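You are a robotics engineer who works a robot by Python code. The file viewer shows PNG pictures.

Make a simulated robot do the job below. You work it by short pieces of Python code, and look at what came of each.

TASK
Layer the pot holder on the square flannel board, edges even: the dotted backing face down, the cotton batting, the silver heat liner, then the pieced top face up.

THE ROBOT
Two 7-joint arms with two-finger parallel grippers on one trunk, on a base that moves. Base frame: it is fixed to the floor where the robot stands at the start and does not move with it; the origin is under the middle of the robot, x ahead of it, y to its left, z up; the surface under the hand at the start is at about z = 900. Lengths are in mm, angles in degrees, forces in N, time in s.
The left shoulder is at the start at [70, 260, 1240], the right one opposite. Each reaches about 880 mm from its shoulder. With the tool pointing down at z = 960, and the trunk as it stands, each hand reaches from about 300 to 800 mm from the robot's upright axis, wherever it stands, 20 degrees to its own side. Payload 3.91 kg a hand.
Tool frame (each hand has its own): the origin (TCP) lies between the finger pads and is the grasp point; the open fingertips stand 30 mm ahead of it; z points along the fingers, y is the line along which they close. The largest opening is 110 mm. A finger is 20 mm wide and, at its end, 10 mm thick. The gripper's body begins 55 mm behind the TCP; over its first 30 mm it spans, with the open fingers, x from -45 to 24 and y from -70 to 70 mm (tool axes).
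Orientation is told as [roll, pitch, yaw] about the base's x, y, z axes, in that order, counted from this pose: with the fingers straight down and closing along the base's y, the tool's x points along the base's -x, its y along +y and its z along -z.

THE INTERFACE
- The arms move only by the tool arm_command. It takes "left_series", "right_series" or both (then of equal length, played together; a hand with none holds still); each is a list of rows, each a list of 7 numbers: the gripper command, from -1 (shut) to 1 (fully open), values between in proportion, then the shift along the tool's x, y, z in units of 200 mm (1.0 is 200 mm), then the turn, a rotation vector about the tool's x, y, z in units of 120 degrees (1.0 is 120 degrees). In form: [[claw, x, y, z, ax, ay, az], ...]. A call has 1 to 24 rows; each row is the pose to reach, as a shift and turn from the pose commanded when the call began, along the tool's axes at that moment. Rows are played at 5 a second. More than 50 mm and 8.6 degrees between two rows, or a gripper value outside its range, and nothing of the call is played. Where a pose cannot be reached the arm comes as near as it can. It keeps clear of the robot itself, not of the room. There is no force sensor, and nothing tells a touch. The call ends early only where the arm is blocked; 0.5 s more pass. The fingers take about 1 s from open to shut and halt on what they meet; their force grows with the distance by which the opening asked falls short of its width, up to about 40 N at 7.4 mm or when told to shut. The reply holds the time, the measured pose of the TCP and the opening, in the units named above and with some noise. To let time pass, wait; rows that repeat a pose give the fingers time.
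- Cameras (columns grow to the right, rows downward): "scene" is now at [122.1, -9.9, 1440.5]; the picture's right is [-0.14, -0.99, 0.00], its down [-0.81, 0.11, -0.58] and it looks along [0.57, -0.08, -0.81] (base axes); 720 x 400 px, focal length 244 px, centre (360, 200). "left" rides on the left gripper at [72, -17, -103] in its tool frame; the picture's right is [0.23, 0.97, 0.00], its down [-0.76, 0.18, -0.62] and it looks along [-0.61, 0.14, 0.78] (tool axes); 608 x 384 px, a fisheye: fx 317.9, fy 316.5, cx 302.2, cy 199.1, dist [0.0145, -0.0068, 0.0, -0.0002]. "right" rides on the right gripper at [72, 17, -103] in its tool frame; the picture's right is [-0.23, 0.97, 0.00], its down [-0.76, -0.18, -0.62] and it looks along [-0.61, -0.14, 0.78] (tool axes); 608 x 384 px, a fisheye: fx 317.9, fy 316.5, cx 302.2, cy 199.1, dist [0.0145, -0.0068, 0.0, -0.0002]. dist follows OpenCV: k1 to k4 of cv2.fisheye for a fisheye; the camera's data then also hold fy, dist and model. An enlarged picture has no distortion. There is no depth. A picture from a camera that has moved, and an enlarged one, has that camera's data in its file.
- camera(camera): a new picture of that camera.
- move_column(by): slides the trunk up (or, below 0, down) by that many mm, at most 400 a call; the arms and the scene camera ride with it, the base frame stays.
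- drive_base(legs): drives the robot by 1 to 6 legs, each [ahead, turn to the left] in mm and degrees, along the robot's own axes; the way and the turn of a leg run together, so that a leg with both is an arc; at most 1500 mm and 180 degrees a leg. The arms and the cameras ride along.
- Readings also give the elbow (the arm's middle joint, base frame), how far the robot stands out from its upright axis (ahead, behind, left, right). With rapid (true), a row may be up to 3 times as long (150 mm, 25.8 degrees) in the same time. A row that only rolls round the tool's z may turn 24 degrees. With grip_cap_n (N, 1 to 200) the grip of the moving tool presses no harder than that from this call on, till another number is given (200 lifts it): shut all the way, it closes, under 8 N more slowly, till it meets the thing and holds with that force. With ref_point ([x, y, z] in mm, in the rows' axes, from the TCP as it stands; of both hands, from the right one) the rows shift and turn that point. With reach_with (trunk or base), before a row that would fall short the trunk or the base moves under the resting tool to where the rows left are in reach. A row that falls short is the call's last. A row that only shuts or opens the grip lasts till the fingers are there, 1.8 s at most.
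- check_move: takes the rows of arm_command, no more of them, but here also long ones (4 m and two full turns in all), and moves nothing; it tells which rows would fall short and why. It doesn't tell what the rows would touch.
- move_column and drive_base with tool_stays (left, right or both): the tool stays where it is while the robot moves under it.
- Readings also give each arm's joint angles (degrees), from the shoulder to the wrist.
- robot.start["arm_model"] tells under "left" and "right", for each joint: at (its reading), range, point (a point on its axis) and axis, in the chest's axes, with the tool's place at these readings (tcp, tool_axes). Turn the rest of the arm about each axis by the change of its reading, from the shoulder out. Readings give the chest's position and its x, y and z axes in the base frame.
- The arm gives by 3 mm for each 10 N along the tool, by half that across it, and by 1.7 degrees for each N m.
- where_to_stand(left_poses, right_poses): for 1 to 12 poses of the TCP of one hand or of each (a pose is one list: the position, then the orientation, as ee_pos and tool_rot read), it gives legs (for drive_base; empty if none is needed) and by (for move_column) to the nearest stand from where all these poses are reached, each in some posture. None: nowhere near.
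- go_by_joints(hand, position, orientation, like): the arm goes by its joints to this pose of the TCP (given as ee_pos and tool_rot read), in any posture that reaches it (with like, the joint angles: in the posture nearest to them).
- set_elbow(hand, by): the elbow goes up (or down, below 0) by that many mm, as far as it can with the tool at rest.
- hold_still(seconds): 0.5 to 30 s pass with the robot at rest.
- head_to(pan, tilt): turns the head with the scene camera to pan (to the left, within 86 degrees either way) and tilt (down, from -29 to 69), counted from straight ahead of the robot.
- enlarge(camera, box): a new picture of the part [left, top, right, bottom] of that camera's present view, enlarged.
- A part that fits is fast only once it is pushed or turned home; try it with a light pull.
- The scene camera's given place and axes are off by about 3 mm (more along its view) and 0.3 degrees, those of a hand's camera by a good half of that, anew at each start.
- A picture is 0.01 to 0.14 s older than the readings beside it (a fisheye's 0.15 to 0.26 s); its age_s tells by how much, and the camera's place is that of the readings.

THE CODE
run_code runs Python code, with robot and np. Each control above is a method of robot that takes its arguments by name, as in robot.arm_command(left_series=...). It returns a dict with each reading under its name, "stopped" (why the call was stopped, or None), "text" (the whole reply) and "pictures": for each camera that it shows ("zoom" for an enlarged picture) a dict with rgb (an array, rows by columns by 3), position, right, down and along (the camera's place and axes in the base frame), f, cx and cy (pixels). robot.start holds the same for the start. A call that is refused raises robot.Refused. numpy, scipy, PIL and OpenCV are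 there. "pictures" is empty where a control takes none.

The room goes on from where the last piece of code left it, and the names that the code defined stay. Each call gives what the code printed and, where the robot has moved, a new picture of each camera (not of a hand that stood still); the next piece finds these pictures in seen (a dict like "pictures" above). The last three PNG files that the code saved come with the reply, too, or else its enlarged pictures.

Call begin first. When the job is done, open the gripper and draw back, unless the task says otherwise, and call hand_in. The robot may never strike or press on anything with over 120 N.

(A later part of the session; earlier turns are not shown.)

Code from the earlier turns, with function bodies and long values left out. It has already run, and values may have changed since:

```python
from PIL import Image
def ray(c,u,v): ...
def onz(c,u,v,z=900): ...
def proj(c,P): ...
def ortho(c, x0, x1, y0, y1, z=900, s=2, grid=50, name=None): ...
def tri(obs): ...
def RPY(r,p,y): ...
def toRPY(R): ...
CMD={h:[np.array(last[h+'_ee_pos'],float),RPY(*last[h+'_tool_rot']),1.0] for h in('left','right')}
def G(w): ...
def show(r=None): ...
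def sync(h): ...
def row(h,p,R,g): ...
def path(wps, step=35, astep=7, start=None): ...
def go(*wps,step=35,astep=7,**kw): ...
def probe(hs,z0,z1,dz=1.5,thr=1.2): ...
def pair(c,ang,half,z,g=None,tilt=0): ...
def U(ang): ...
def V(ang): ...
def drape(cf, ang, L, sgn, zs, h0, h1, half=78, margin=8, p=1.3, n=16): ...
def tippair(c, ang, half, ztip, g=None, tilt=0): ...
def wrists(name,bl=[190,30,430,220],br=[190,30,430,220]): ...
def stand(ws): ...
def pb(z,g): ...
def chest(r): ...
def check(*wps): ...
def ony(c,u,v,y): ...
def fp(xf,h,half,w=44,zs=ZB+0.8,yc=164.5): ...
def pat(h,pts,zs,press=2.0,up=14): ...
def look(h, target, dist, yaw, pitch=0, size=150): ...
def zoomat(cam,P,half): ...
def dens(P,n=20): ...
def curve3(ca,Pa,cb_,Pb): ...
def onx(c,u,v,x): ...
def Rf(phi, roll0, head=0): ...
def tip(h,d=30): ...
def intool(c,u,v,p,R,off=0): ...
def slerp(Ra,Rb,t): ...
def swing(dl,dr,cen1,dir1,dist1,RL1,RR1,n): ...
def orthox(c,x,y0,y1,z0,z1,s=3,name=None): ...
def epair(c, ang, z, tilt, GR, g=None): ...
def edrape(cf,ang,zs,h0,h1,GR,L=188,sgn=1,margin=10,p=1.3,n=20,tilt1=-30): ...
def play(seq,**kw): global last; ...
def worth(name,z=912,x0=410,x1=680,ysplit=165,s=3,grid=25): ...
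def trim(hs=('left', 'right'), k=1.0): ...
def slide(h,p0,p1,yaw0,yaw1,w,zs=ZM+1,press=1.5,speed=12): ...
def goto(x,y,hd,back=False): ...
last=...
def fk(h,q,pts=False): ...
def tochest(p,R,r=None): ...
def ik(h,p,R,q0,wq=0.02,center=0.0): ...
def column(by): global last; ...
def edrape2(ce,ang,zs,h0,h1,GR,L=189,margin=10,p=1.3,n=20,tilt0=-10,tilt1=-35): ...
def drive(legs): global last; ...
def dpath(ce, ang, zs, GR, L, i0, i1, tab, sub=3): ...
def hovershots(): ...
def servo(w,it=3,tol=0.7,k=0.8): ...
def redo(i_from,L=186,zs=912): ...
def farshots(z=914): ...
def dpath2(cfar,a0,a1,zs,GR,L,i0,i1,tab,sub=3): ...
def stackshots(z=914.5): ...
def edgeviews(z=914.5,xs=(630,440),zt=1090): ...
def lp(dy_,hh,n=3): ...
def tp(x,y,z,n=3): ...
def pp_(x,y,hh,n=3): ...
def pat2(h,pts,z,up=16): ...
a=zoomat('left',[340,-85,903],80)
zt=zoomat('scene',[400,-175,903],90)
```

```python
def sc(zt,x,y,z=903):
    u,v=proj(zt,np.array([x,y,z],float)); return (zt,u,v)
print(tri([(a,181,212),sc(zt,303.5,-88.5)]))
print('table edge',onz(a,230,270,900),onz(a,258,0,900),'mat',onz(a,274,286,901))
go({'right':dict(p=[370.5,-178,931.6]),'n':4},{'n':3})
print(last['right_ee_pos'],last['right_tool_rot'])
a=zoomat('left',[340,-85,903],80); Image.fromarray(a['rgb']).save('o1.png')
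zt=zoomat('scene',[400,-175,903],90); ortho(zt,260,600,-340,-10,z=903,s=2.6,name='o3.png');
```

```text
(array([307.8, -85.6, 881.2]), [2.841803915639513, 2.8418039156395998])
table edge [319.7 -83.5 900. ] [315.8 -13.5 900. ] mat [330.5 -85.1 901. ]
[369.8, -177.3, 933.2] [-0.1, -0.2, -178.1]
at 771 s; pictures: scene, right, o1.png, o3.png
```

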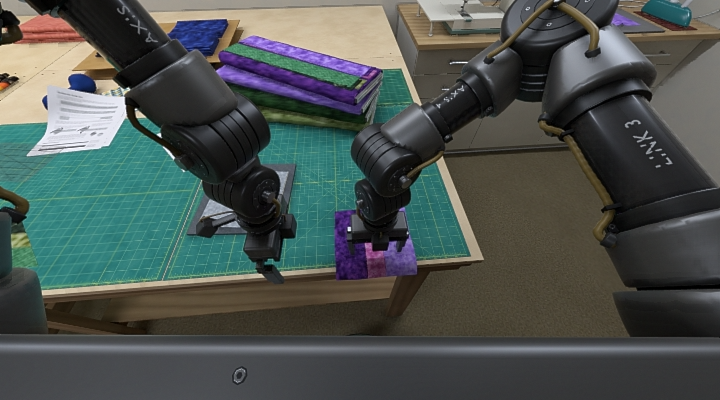

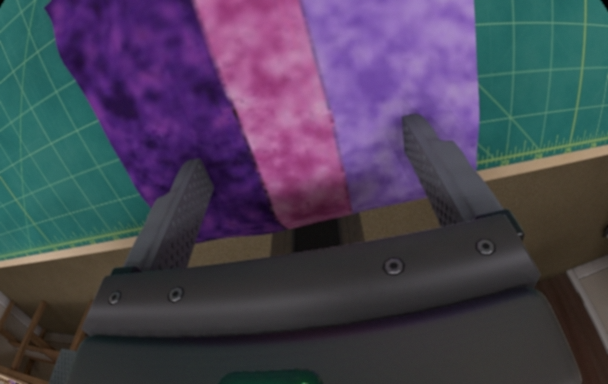

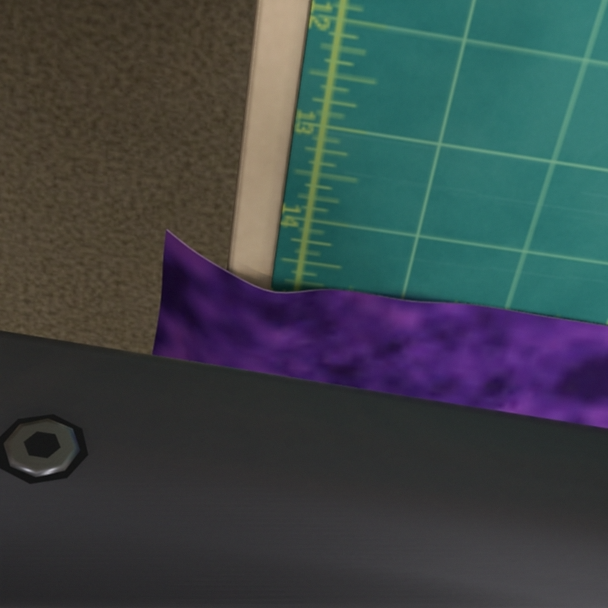

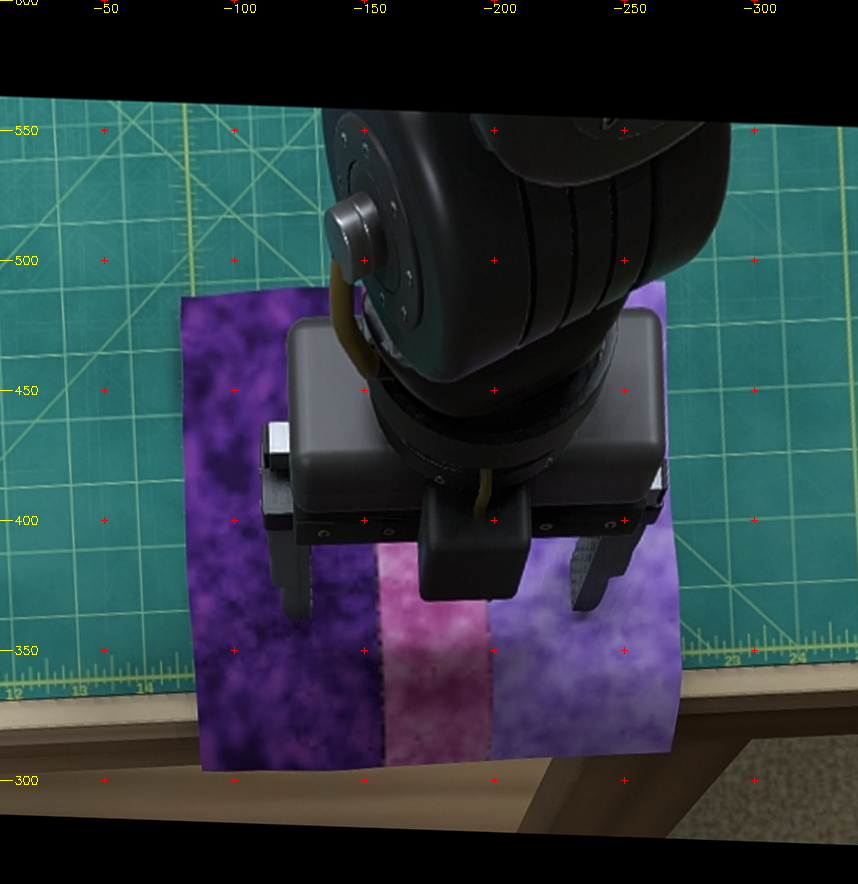

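```python
print(tri([(a,166,230),sc(zt,303.7,-87.7)]))
go({'right':dict(d=[1,0,12]),'n':3},{'right':dict(d=[20,0,50]),'n':3})
go({'right':dict(p=[440,-280,1040],r=[0,0,135])},{'right':dict(p=[400,-350,1030],r=[0,0,90],g=G(110))},{'right':dict(p=[350,-335,1000],r=[0,0,90])},{'n':2})
a=zoomat('left',[335,-85,900],70); b=zoomat('right',[340,-270,900],70); Image.fromarray(np.hstack([a['rgb'],b['rgb']])).save('o1.png')
zt=zoomat('scene',[400,-175,903],90); ortho(zt,260,600,-340,-10,z=903,s=2.6,name='o3.png');
```

```text
(array([305.5, -85.4, 889.3]), [2.778905523069139, 2.778905523069167])
at 776 s; pictures: scene, right, o1.png, o3.png
```

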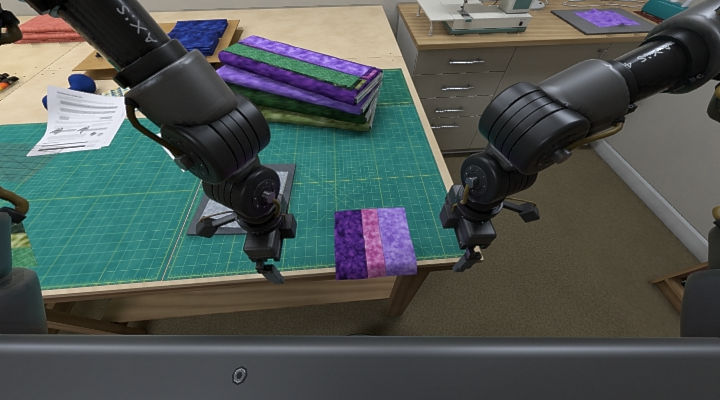

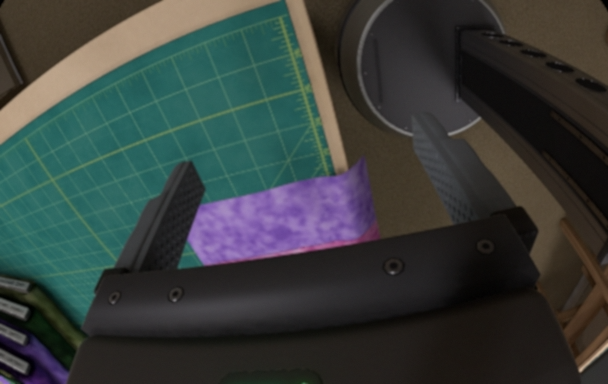

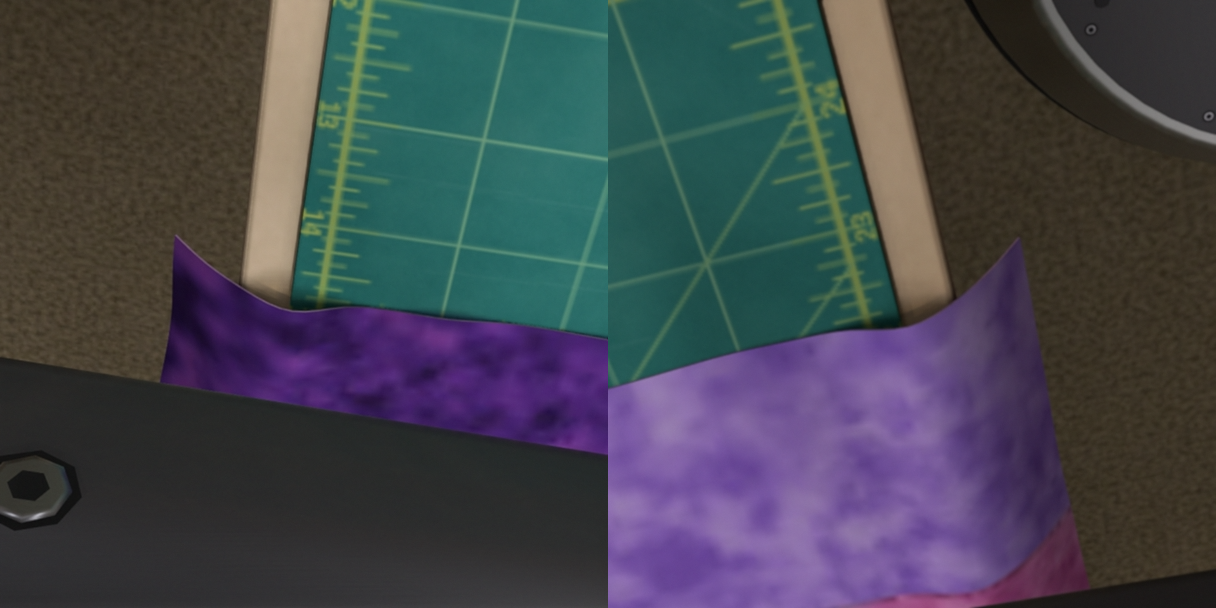

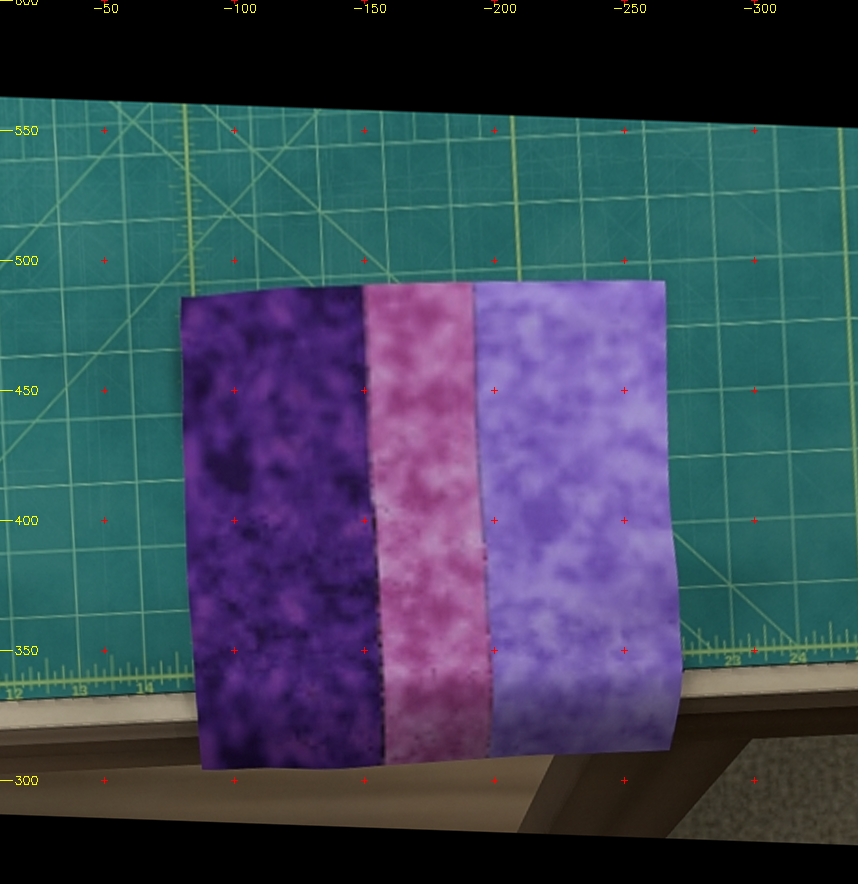

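```python
print('L',tri([(a,176,234),sc(zt,304.3,-87.7)]))
print('R',tri([(b,1019-608,237),sc(zt,311.5,-267.5)]))
print('edge L',onz(a,241,285,900),onz(a,270,0,900),'mat',onz(a,291,300,901.3))
print('edge R',onz(b,955-608,297,900),onz(b,889-608,0,900),'mat',onz(b,900-608,322,901.3))
print('cloth side L',onz(a,350,307,902),onz(a,600,337,902),' R',onz(b,850-608,329,902),onz(b,10,385,902))
aS,bS=a,b
ia=ortho(a,290,370,-110,-30,z=901,s=6,grid=10); ib=ortho(b,290,370,-320,-240,z=901,s=6,grid=10)
Image.fromarray(np.hstack([ia,ib])).save('o1.png')
ia=ortho(zt,290,370,-110,-30,z=901,s=6,grid=10); ib=ortho(zt,290,370,-320,-240,z=901,s=6,grid=10)
Image.fromarray(np.hstack([ia,ib])).save('o2.png')
```

```text
L (array([306.8, -85.5, 888.1]), [2.434906300376097, 2.4349063003759994])
R (array([ 316.4, -272.1,  885.8]), [0.9345968010226293, 0.9345968010225546])
edge L [319.9 -84.5 900. ] [316.2 -19.4 900. ] mat [330.3 -85.  901.3]
edge R [ 329.7 -271.4  900. ] [ 332.4 -329.1  900. ] mat [ 340.4 -269.   901.3]
cloth side L [342.3 -83.5 902. ] [394.6 -79.8 902. ]  R [ 349.7 -270.   902. ] [ 395.6 -267.1  902. ]
at 776 s; pictures: o1.png, o2.png
```

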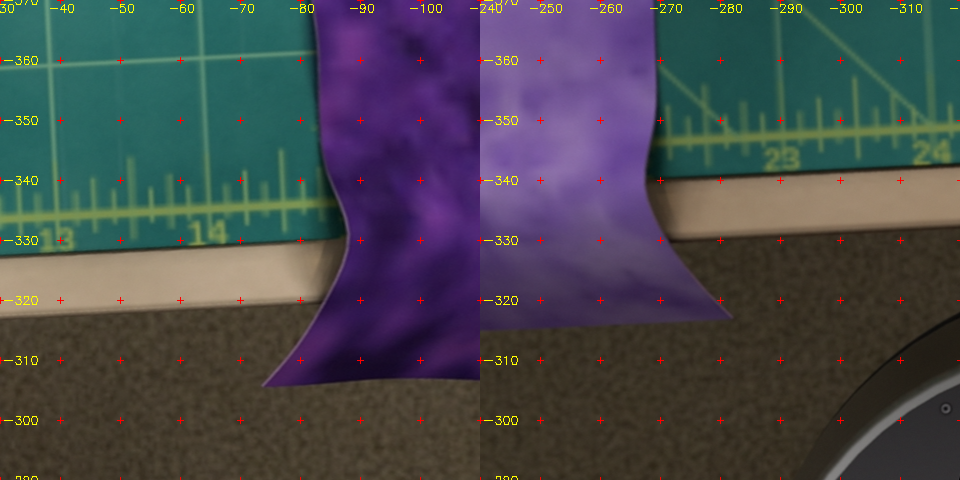

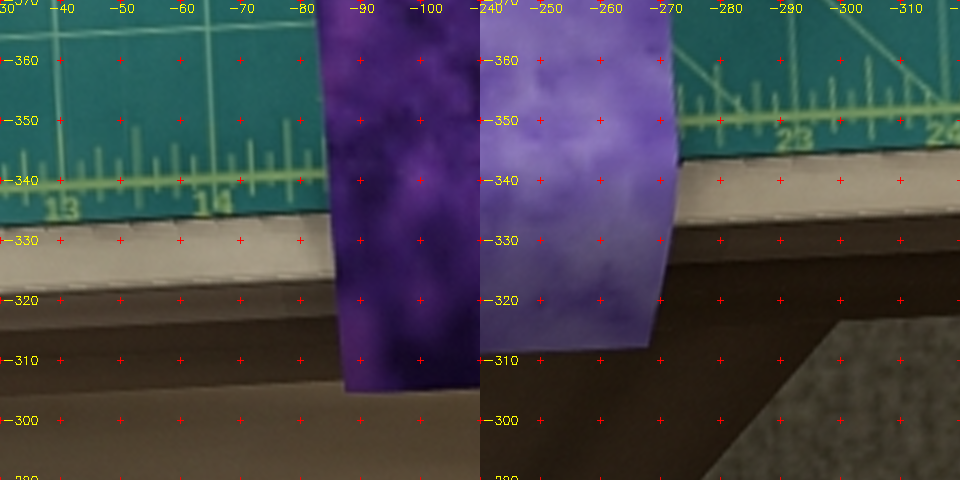

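```python
go({'left':dict(d=[30,0,90]),'right':dict(d=[30,0,90])})
p,hd=chest(last); hd=np.degrees(hd); print(p,hd)
go(pair(p[:2]+480*U(hd),hd,160,1130,60),{'n':2})
goto(-450,-195,2.0,back=True)
trim()
AB=3.0; YC=-178.7
go(tippair([200,YC-6],AB,120,1050,tilt=-45),{'n':2})
column(-100)
for h in CMD: sync(h)
trim(); show()
```

```text
[   5.3 -128.3 1240.2] -2.1376372380061115
[[0, 10.47019733438026], [-460.2586772674687, 0], [0, -6.332560096374152]]
None [-452.7, -195.0, 1.8] [-451.8, -194.7, 1239.6]
trim left [-2.2 -0.9  1. ]
trim right [-0.5 -2.2 -0.9]
None [-452.4, -197.6, 1141.4]
trim left [ 0.1 -0.1 -1.5]
trim right [-1.4  1.3 -1.2]
left pos [173.2, -66.9, 970.2] rot [45.3, -0.2, -87.3] w 60.1 | cmd [173.5 -66.6 970.9] [ 45.3  -0.2 -87.3] | q [117.9, 8.8, -126.1, 106.6, -57.4, -26.9, 96.3]
right pos [185.2, -303.0, 973.3] rot [-45.0, 0.0, 92.8] w 59.5 | cmd [ 186.1 -302.8  973.5] [-45.    0.   92.8] | q [115.7, 14.6, -122.0, 107.0, -58.5, -28.2, 88.9]
t 791.7 stopped None
at 792 s; pictures: scene, right, left
```

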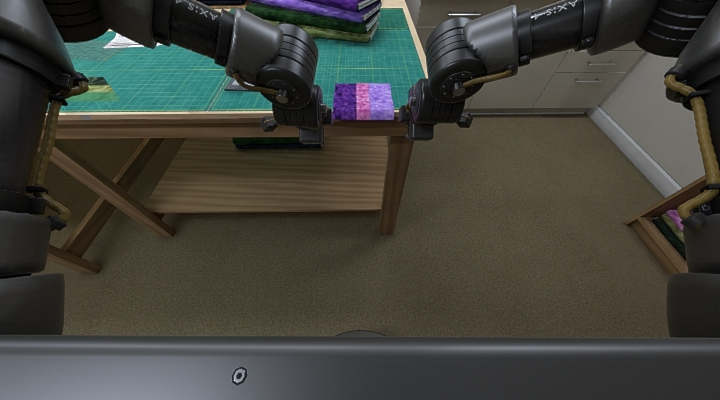

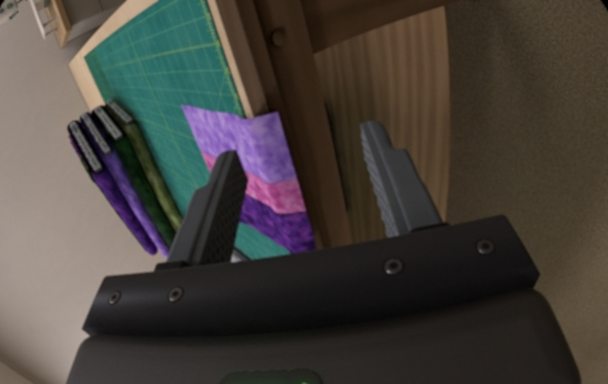

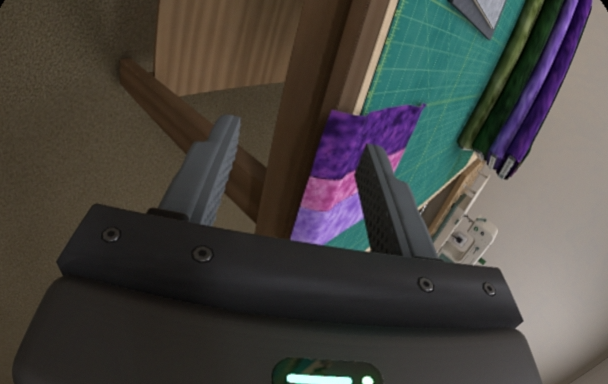

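```python
def cy(x): return YC+(x-311)*np.tan(np.radians(AB))
go(tippair([220,cy(220)],AB,100,960,tilt=-50,g=60),tippair([265,cy(265)],AB,90,950,tilt=-70),tippair([268,cy(268)],AB,76.5,902,tilt=-80),{'n':2})
trim(); show()
for t in (-85,-90,-95):
    print(t,check(tippair([290,cy(290)],AB,76.5,900,tilt=t),tippair([320,cy(320)],AB,76.5,895,tilt=t),tippair([322,cy(322)],AB,76.5,925,tilt=t))[:400])
a,b=wrists('o1.png',bl=[190,20,430,230],br=[180,20,420,230])
```

```text
trim left [ 0.4  1.4 -0.2]
trim right [ 0.5 -0.3 -0.2]
left pos [235.4, -105.2, 906.6] rot [79.8, 0.3, -87.0] w 60.1 | cmd [ 234.9 -104.7  907. ] [ 80.   0. -87.] | q [95.9, -0.3, -130.6, 89.9, -54.5, -73.9, 94.9]
right pos [242.8, -258.6, 907.0] rot [-80.2, 0.0, 93.4] w 59.5 | cmd [ 242.9 -259.2  907. ] [-80.   0.  93.] | q [98.0, 4.3, -135.2, 94.1, -34.6, -74.7, 79.4]
t 795.1 stopped None
-85 every row is in reach
-90 every row is in reach
-95 every row is in reach
at 795 s; pictures: scene, right, left, o1.png
```

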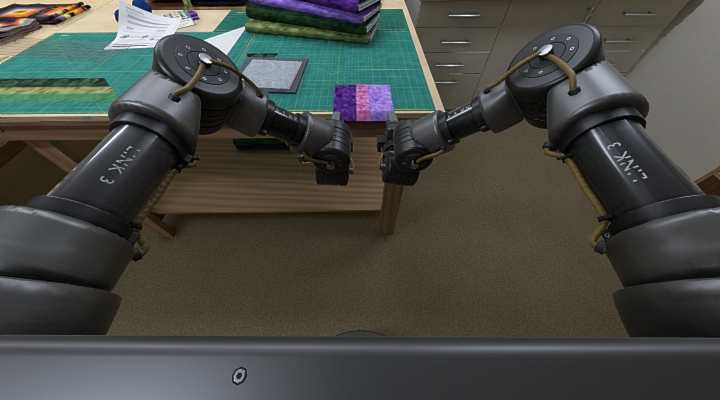

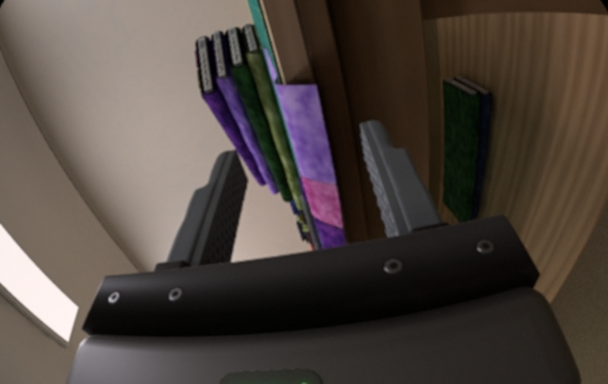

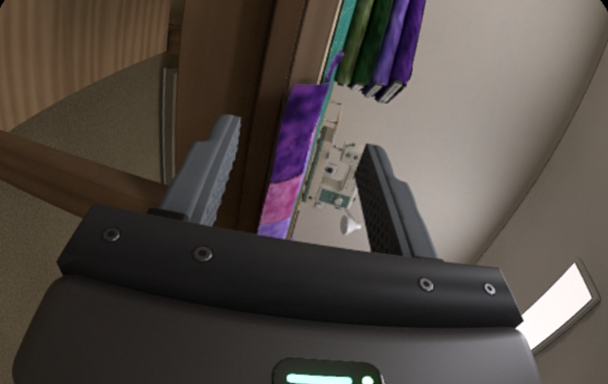

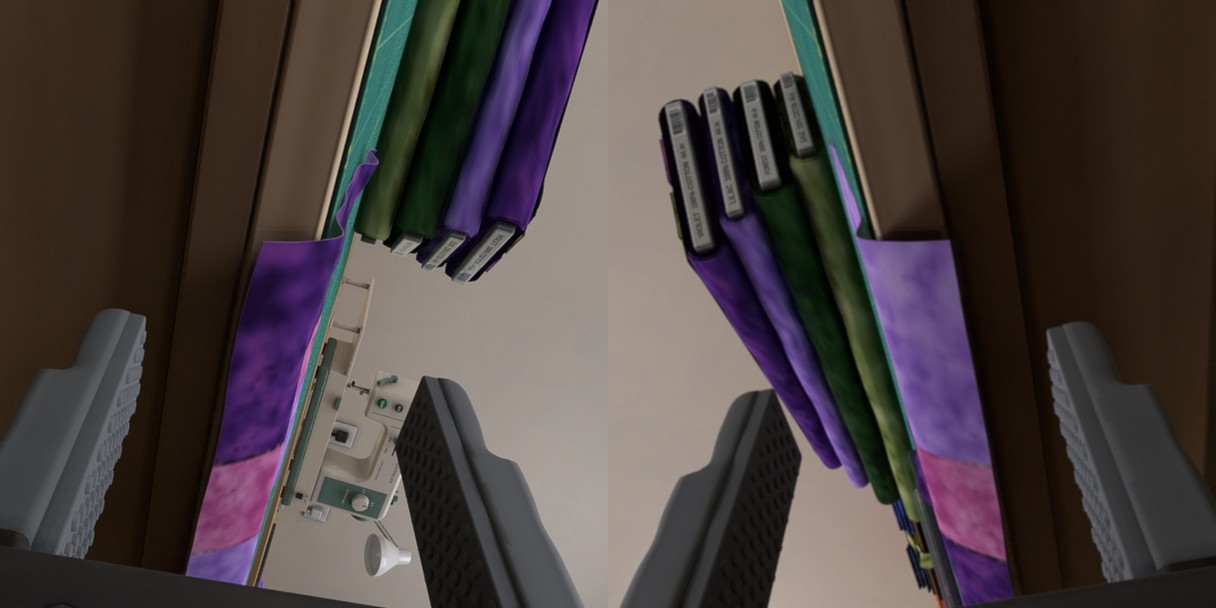

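```python
print('L',tri([(aS,176,234),(a,263,241)]))
print('R',tri([(bS,1019-608,237),(b,950-608,240)]))
a0_,b0_=a,b
go(tippair([290,cy(290)],AB,76.5,902,tilt=-92,g=60),{'n':2})
trim(); show()
a,b=wrists('o1.png',bl=[190,20,430,230],br=[180,20,420,230])
```

```text
L (array([304.6, -85.5, 885.2]), [0.6325204103828361, 0.6325204103829228])
R (array([ 315. , -268.8,  881.4]), [0.8579822170282113, 0.8579822170282465])
trim left [-0.7 -0.4 -0.5]
trim right [-0.5 -0.1  1.2]
left pos [254.8, -105.4, 900.5] rot [91.7, 0.0, -87.0] w 60.1 | cmd [ 255.3 -105.4  900.5] [ 92.   0. -87.] | q [93.2, -5.1, -139.8, 81.5, -46.3, -82.0, 95.7]
right pos [263.3, -258.7, 902.4] rot [-92.1, -0.2, 92.7] w 59.5 | cmd [ 263.6 -257.9  902.1] [-92.  -0.  93.] | q [96.0, -3.5, -146.3, 85.1, -33.2, -82.2, 89.8]
t 798.0 stopped None
at 798 s; pictures: scene, right, left, o1.png
```

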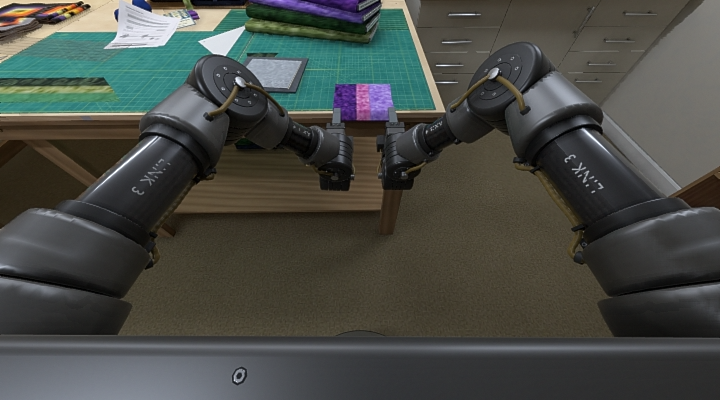

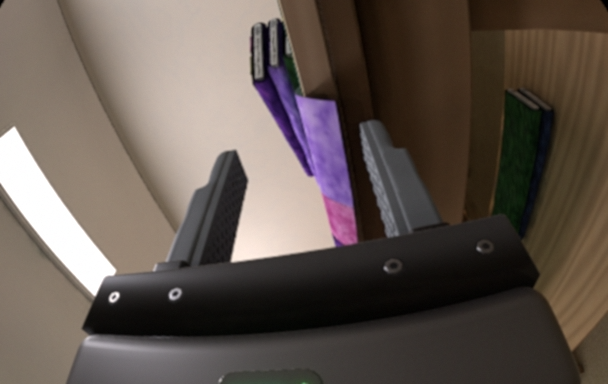

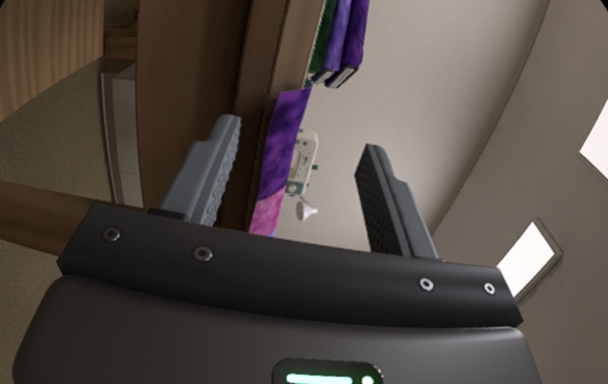

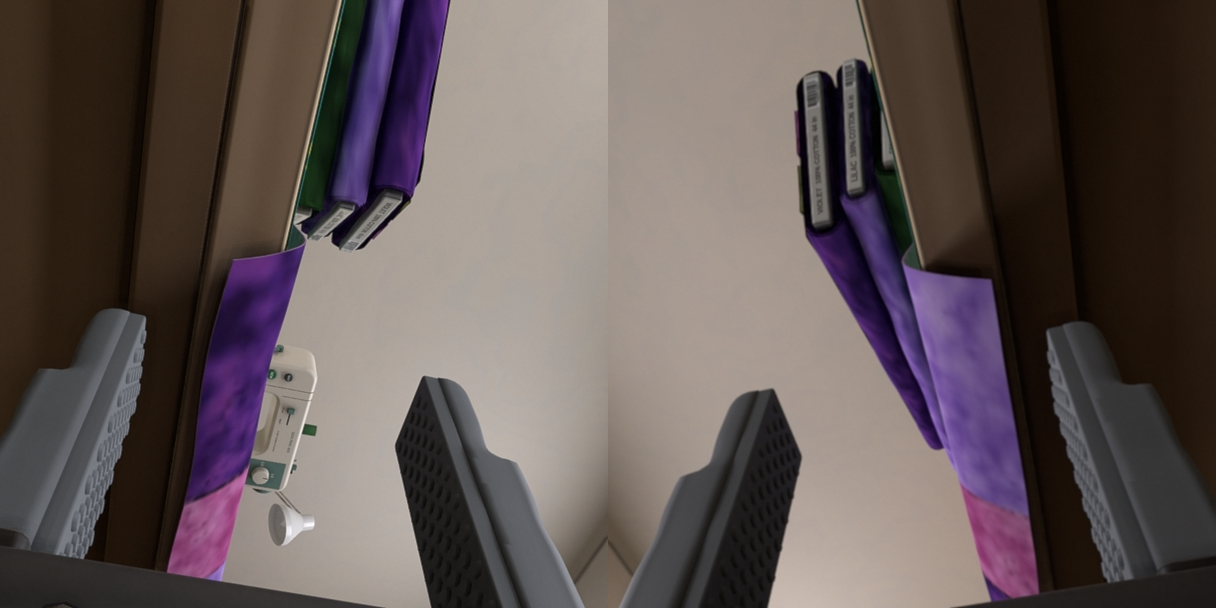

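```python
print('L',tri([(aS,176,234),(a,232,260)]))
print('R',tri([(bS,1019-608,237),(b,993-608,279)]))
YC=-178.0
go(tippair([310,cy(310)],AB,76,902,tilt=-92),{'n':1})
servo(tippair([319.5,cy(319.5)],AB,76,902,tilt=-92))
show()
a,b=wrists('o1.png',bl=[170,40,390,230],br=[220,40,440,230])
```

```text
L (array([304.7, -84.6, 887.4]), [0.011509926599543923, 0.01150992659945052])
R (array([ 314.7, -268.7,  882.6]), [1.6959426284604764, 1.69594262846053])
SHORT ['right'] ['right hand out of reach, approached as far as the arm can: row 1 (row 1: joint 3 at its end (1 is at the shoulder); short by 22.0 mm and 0.0 degrees)']
left pos [276.1, -103.4, 900.7] rot [91.8, 0.0, -87.1] w 60.1 | cmd [ 276.1 -103.7  901. ] [ 92.   0. -87.] | q [94.2, -7.6, -145.0, 77.2, -41.7, -77.1, 95.9]
right pos [263.4, -258.4, 903.4] rot [-92.1, -0.1, 92.7] w 59.5 | cmd [ 284.  -255.5  901. ] [-92.  -0.  93.] | q [96.0, -3.6, -146.3, 85.0, -33.2, -82.1, 89.7]
t 798.9 stopped None
Traceback (most recent call last):
  File "code141", line 4, in <module>
    go(tippair([310,cy(310)],AB,76,902,tilt=-92),{'n':1})
    ~~^^^^^^^^^^^^^^^^^^^^^^^^^^^^^^^^^^^^^^^^^^^^^^^^^^^
  File "code4", line 52, in go
    def go(*wps,step=35,astep=7,**kw): return play(path(wps,step,astep),**kw)
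                                              ~~~~^^^^^^^^^^^^^^^^^^^^^^^^^^^
  File "code55", line 11, in play
    raise RuntimeError('short')
RuntimeError: short
at 799 s; pictures: scene, left
```

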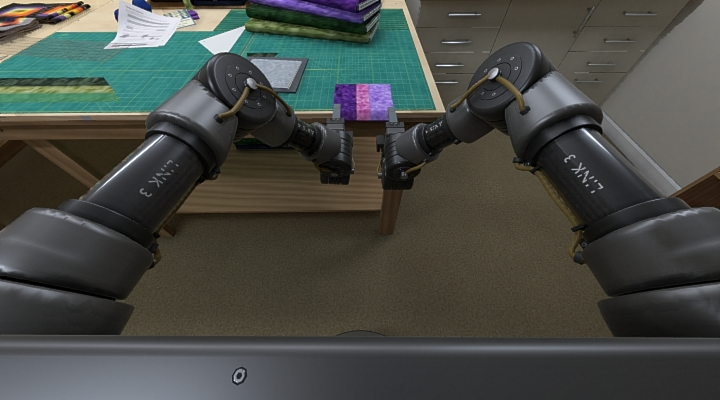

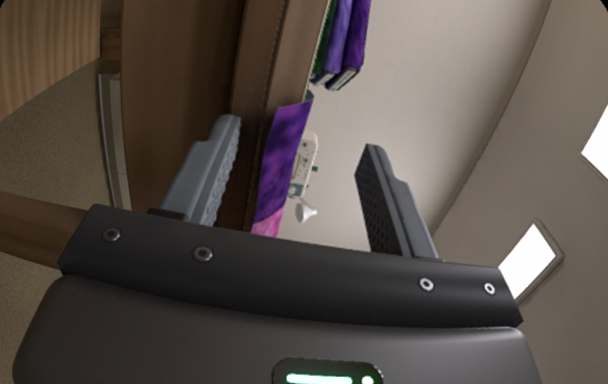

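```python
print([ (j['range']) for j in robot.start['arm_model']['right']['joints']] if 'joints' in robot.start['arm_model']['right'] else robot.start['arm_model']['right'])
for h in CMD: sync(h)
go(tippair([280,cy(280)],AB,76,902,tilt=-86),{'n':2}); show()
print({k:v for k,v in last.items() if 'elbow' in k})
```

```text
{'at': [140.59, 31.64, -92.48, 131.92, -76.17, 47.73, -164.48], 'range': [[-66.0, 170.0], [-23.0, 147.0], [-147.0, 147.0], [2.0, 144.0], [-84.0, 84.0], [-115.0, 115.0], [-172.0, 172.0]], 'point': [[69.8, -187.7, 0.1], [69.8, -260.1, 0.1], [131.1, -319.7, 74.8], [285.6, -432.2, 260.7], [285.1, -198.5, 246.9], [340.5, -183.0, 194.9], [340.6, -182.9, 139.9]], 'axis': [[0.0, -1.0, 0.0], [0.7727, 0.0, -0.6348], [0.5405, -0.5245, 0.6579], [-0.7575, 0.0369, 0.6517], [0.6467, 0.178, 0.7417], [-0.2671, 0.9637, 0.0017], [0.0019, 0.0023, -1.0]], 'slides': [False, False, False, False, False, False, False], 'tcp': [340.9, -182.6, 4.9], 'tool_axes': [[-1.0, 0.0006, -0.0019], [0.0006, 1.0, 0.0023], [0.0019, 0.0023, -1.0]]}
left pos [246.8, -104.1, 904.7] rot [86.3, 0.2, -86.7] w 60.1 | cmd [ 246.1 -105.3  904.1] [ 86.   0. -87.] | q [94.7, -2.1, -134.2, 86.2, -50.2, -78.9, 94.1]
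right pos [254.8, -256.8, 902.8] rot [-86.5, -0.1, 93.2] w 59.5 | cmd [ 254.1 -257.1  904.1] [-86.  -0.  93.] | q [98.3, -1.9, -142.8, 89.4, -37.6, -77.6, 90.8]
t 799.9 stopped None
{'left_elbow': [-13.7, 43.4, 1147.0], 'right_elbow': [4.4, -412.2, 1170.0]}
at 800 s; pictures: scene, right, left
```

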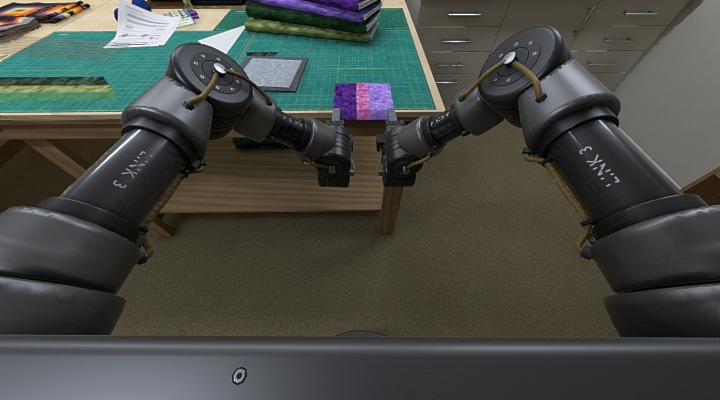

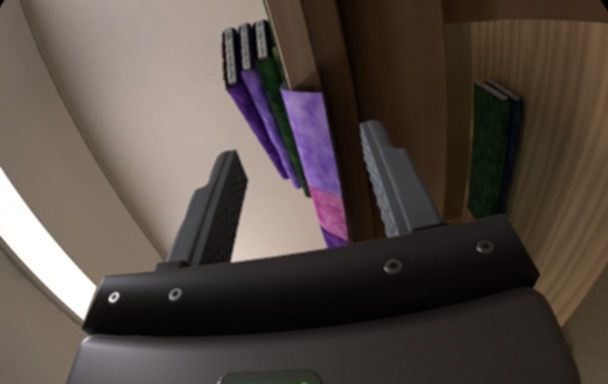

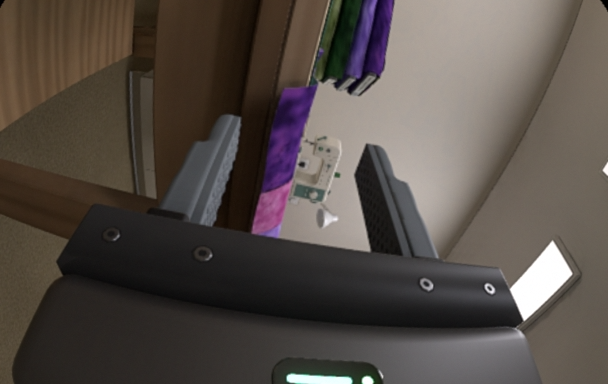

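```python
last=robot.set_elbow(hand='right',by=-70); print(last['stopped'],last['right_elbow'])
last=robot.set_elbow(hand='left',by=-45); print(last['stopped'],last['left_elbow'])
show()
for h in CMD: sync(h)
go(tippair([285,cy(285)],AB,76,902,tilt=-88),{'n':2}); trim(); show()
print(check(tippair([305,cy(305)],AB,76,902,tilt=-88),tippair([322,cy(322)],AB,76,902,tilt=-88),tippair([318,cy(318)],AB,76,925,tilt=-88),tippair([315,cy(315)],AB,76,940,tilt=-76))[:400])
```

```text
None [1.0, -493.2, 1104.8]
None [-12.5, 107.3, 1121.8]
left pos [246.3, -104.4, 905.0] rot [85.9, 0.2, -86.6] w 60.1 | cmd [ 246.1 -105.3  904.1] [ 86.   0. -87.] | q [93.0, 8.0, -129.2, 92.0, -10.4, -82.3, 49.0]
right pos [255.1, -256.9, 902.5] rot [-86.2, 0.0, 93.0] w 59.5 | cmd [ 254.1 -257.1  904.1] [-86.  -0.  93.] | q [89.9, 11.8, -135.8, 91.8, 34.1, -78.1, 11.3]
t 803.9 stopped None
trim left [-0.3 -0.6 -1.1]
trim right [-1.   1.   1.9]
left pos [251.5, -105.2, 902.1] rot [87.9, 0.1, -87.1] w 60.1 | cmd [ 250.8 -105.7  901.9] [ 88.   0. -87.] | q [93.9, 5.9, -133.6, 90.3, -8.1, -82.5, 51.2]
right pos [258.4, -256.0, 904.7] rot [-87.9, 0.1, 93.1] w 59.5 | cmd [ 258.  -255.8  904.9] [-88.  -0.  93.] | q [90.6, 10.1, -138.8, 90.3, 36.3, -78.5, 12.3]
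t 806.6 stopped None
every row is in reach
at 807 s; pictures: scene, right, left
```

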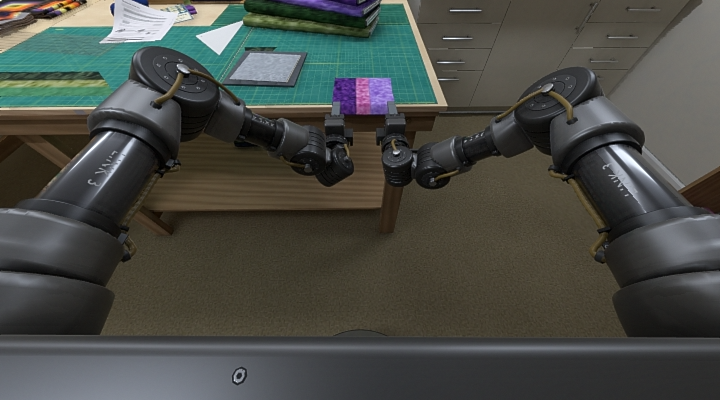

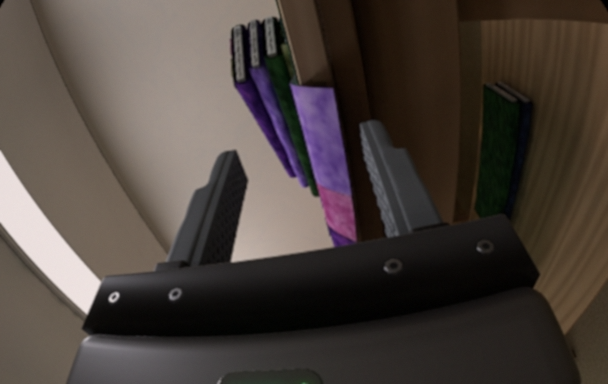

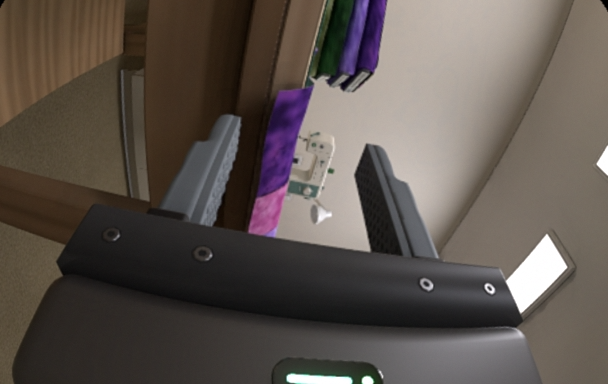

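```python
go(tippair([230,cy(230)],AB,76,902,tilt=-88),{'n':2}); show()
drive([[45,0]]); trim()
go(tippair([295,cy(295)],AB,76,902,tilt=-88),{'n':2}); trim(); show()
a,b=wrists('o1.png',bl=[190,20,430,230],br=[180,20,420,230])
```

```text
left pos [195.6, -107.2, 904.3] rot [87.9, 0.1, -87.1] w 60.1 | cmd [ 196.1 -107.9  903. ] [ 88.   0. -87.] | q [93.6, 8.3, -131.0, 101.9, -9.1, -92.7, 49.4]
right pos [203.4, -258.2, 902.8] rot [-87.9, 0.1, 93.0] w 59.5 | cmd [ 204.  -259.7  903. ] [-88.  -0.  93.] | q [98.4, 5.2, -147.8, 102.8, 24.2, -90.5, 33.3]
t 808.2 stopped None
None [-405.6, -192.8, 2.0] [-408.8, -194.5, 1119.6]
trim left [ 1.3 -1.2 -0.6]
trim right [ 0.5 -1.1 -2.2]
trim left [ 0.4 -0.5  0.2]
trim right [-0.   1.3  0.6]
left pos [261.1, -105.1, 903.2] rot [87.8, 0.1, -87.1] w 60.1 | cmd [ 261.5 -105.   903.2] [ 88.   0. -87.] | q [93.9, 7.8, -131.6, 98.0, -9.0, -89.0, 50.0]
right pos [267.9, -255.2, 903.6] rot [-87.9, 0.0, 93.1] w 59.5 | cmd [ 269.  -255.   903.7] [-88.  -0.  93.] | q [96.9, 6.8, -144.8, 98.9, 22.9, -86.7, 31.3]
t 813.7 stopped None
at 814 s; pictures: scene, right, left, o1.png
```

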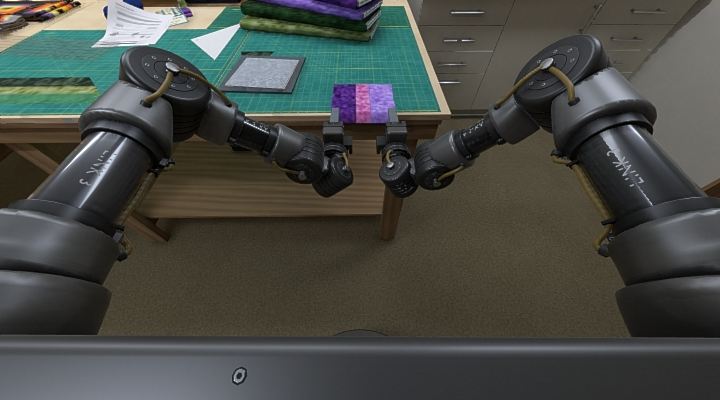

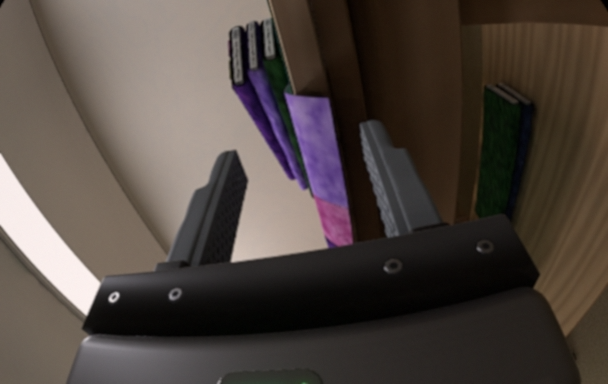

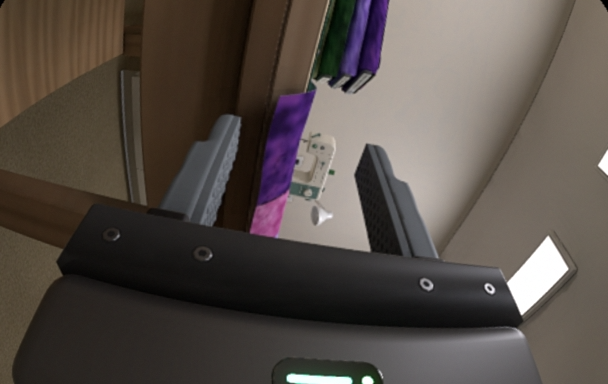

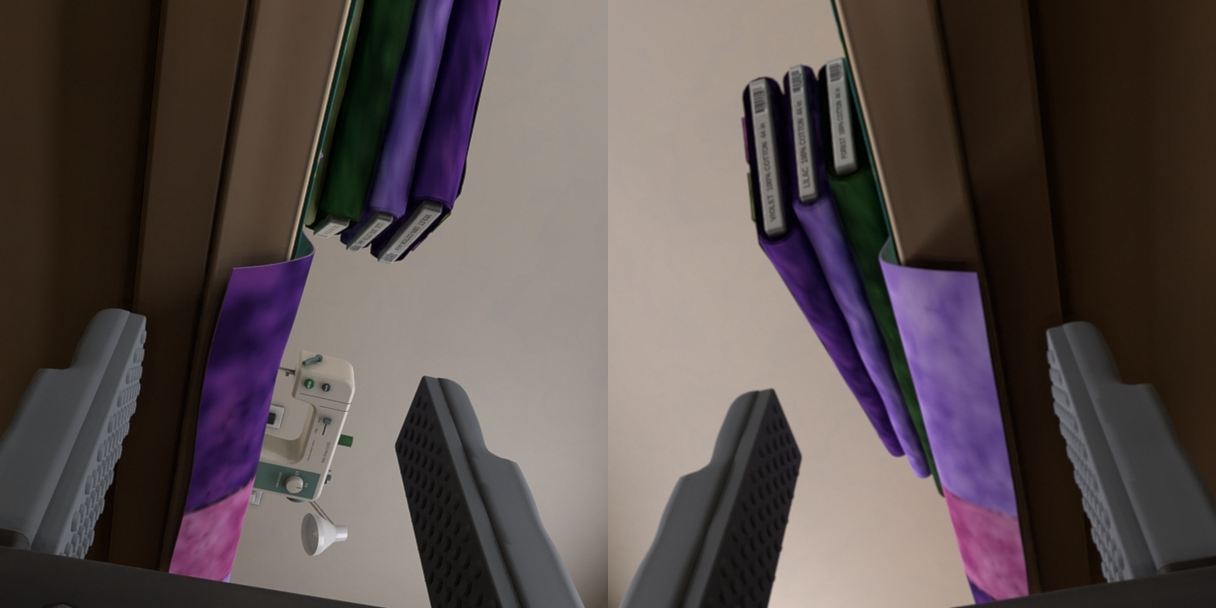

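```python
print('L',tri([(aS,176,234),(a,232,268)]))
print('R',tri([(bS,1019-608,237),(b,977-608,273)]))
TL=-88
go({**tippair([312,cy(312)],AB,76,902,tilt=TL),'n':4},{'n':1}); show()
servo(tippair([320.5,cy(320.5)],AB,76,902,tilt=TL))
show()
a,b=wrists('o1.png',bl=[170,40,390,230],br=[220,40,440,230])
```

```text
L (array([304.7, -84.6, 886.6]), [0.5405245190811631, 0.5405245190812147])
R (array([ 314.8, -269. ,  882.7]), [1.4677859082454043, 1.4677859082453442])
left pos [277.5, -103.9, 902.3] rot [87.8, 0.1, -87.1] w 60.1 | cmd [ 278.1 -103.6  903. ] [ 88.   0. -87.] | q [94.2, 7.2, -132.6, 94.6, -8.5, -85.8, 50.7]
right pos [286.1, -255.4, 902.7] rot [-87.9, 0.0, 93.1] w 59.5 | cmd [ 286.  -255.4  903. ] [-88.  -0.  93.] | q [95.5, 7.9, -142.5, 95.2, 21.8, -83.2, 30.1]
t 815.1 stopped None
servo err {'left': array([-0.3,  2. ,  0.9]), 'right': array([ 1.2, -0. , -0.3])}
left pos [286.3, -101.2, 903.9] rot [87.7, 0.1, -87.1] w 60.1 | cmd [ 286.6 -103.2  903. ] [ 88.   0. -87.] | q [94.3, 7.0, -132.5, 93.1, -8.5, -84.3, 50.5]
right pos [295.7, -255.0, 902.7] rot [-87.9, 0.0, 93.1] w 59.5 | cmd [ 294.5 -255.   903. ] [-88.  -0.  93.] | q [94.7, 8.4, -141.2, 93.4, 21.1, -81.4, 29.5]
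t 817.4 stopped None
at 817 s; pictures: scene, right, left, o1.png
```

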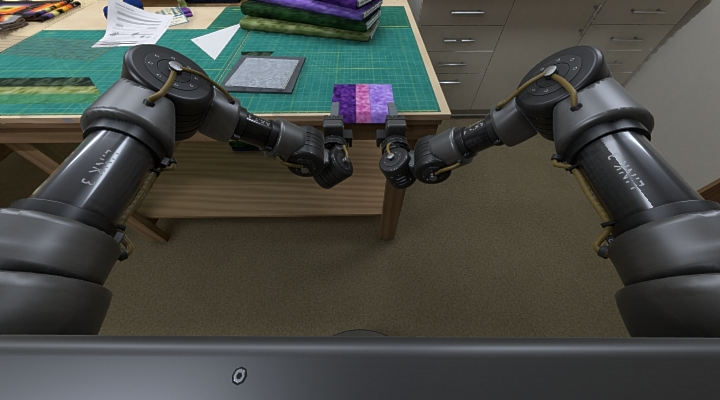

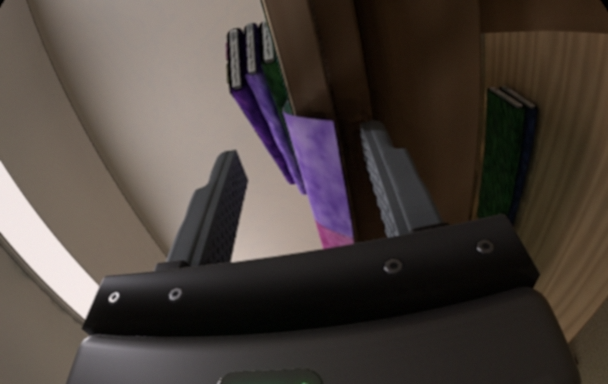

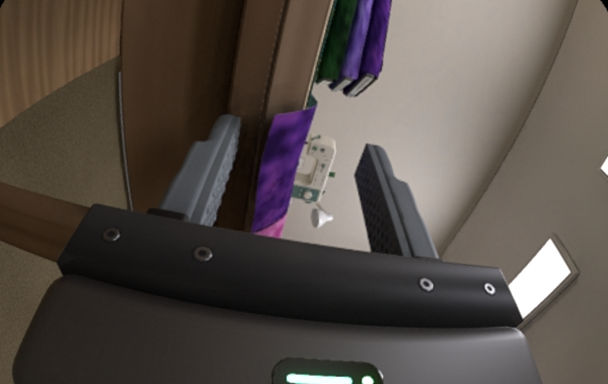

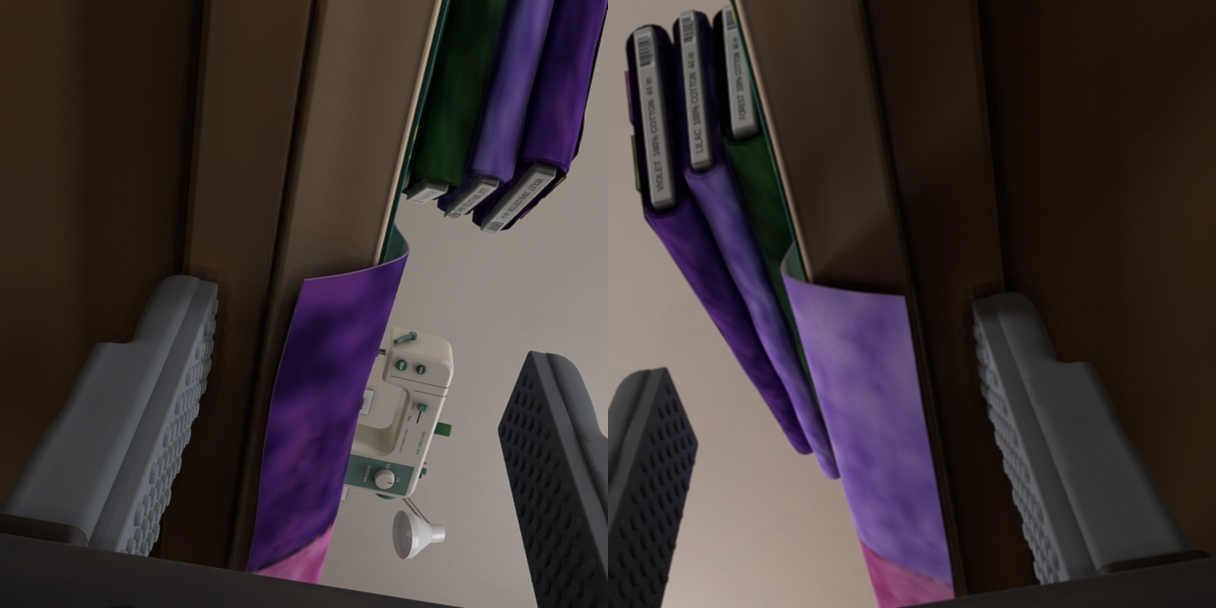

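```python
go({**tippair([320.3,cy(320.3)],AB,76,902,tilt=TL,g=32),'n':5},{'n':2})
go({**tippair([319,cy(319)],AB,76,903,tilt=TL,g=20),'n':4},{'n':3}); show()
a,b=wrists('o1.png',bl=[220,60,370,200],br=[240,60,390,200])
```

```text
left pos [283.9, -103.2, 905.7] rot [87.6, 0.1, -87.1] w 19.6 | cmd [ 285.1 -103.3  904. ] [ 88.   0. -87.] | q [94.2, 7.3, -131.9, 93.7, -8.8, -84.7, 50.0]
right pos [293.8, -254.4, 904.1] rot [-87.8, -0.1, 93.0] w 19.6 | cmd [ 293. -255.  904.] [-88.  -0.  93.] | q [94.8, 8.4, -141.1, 93.7, 21.1, -81.7, 29.5]
t 821.9 stopped None
at 822 s; pictures: scene, right, left, o1.png
```

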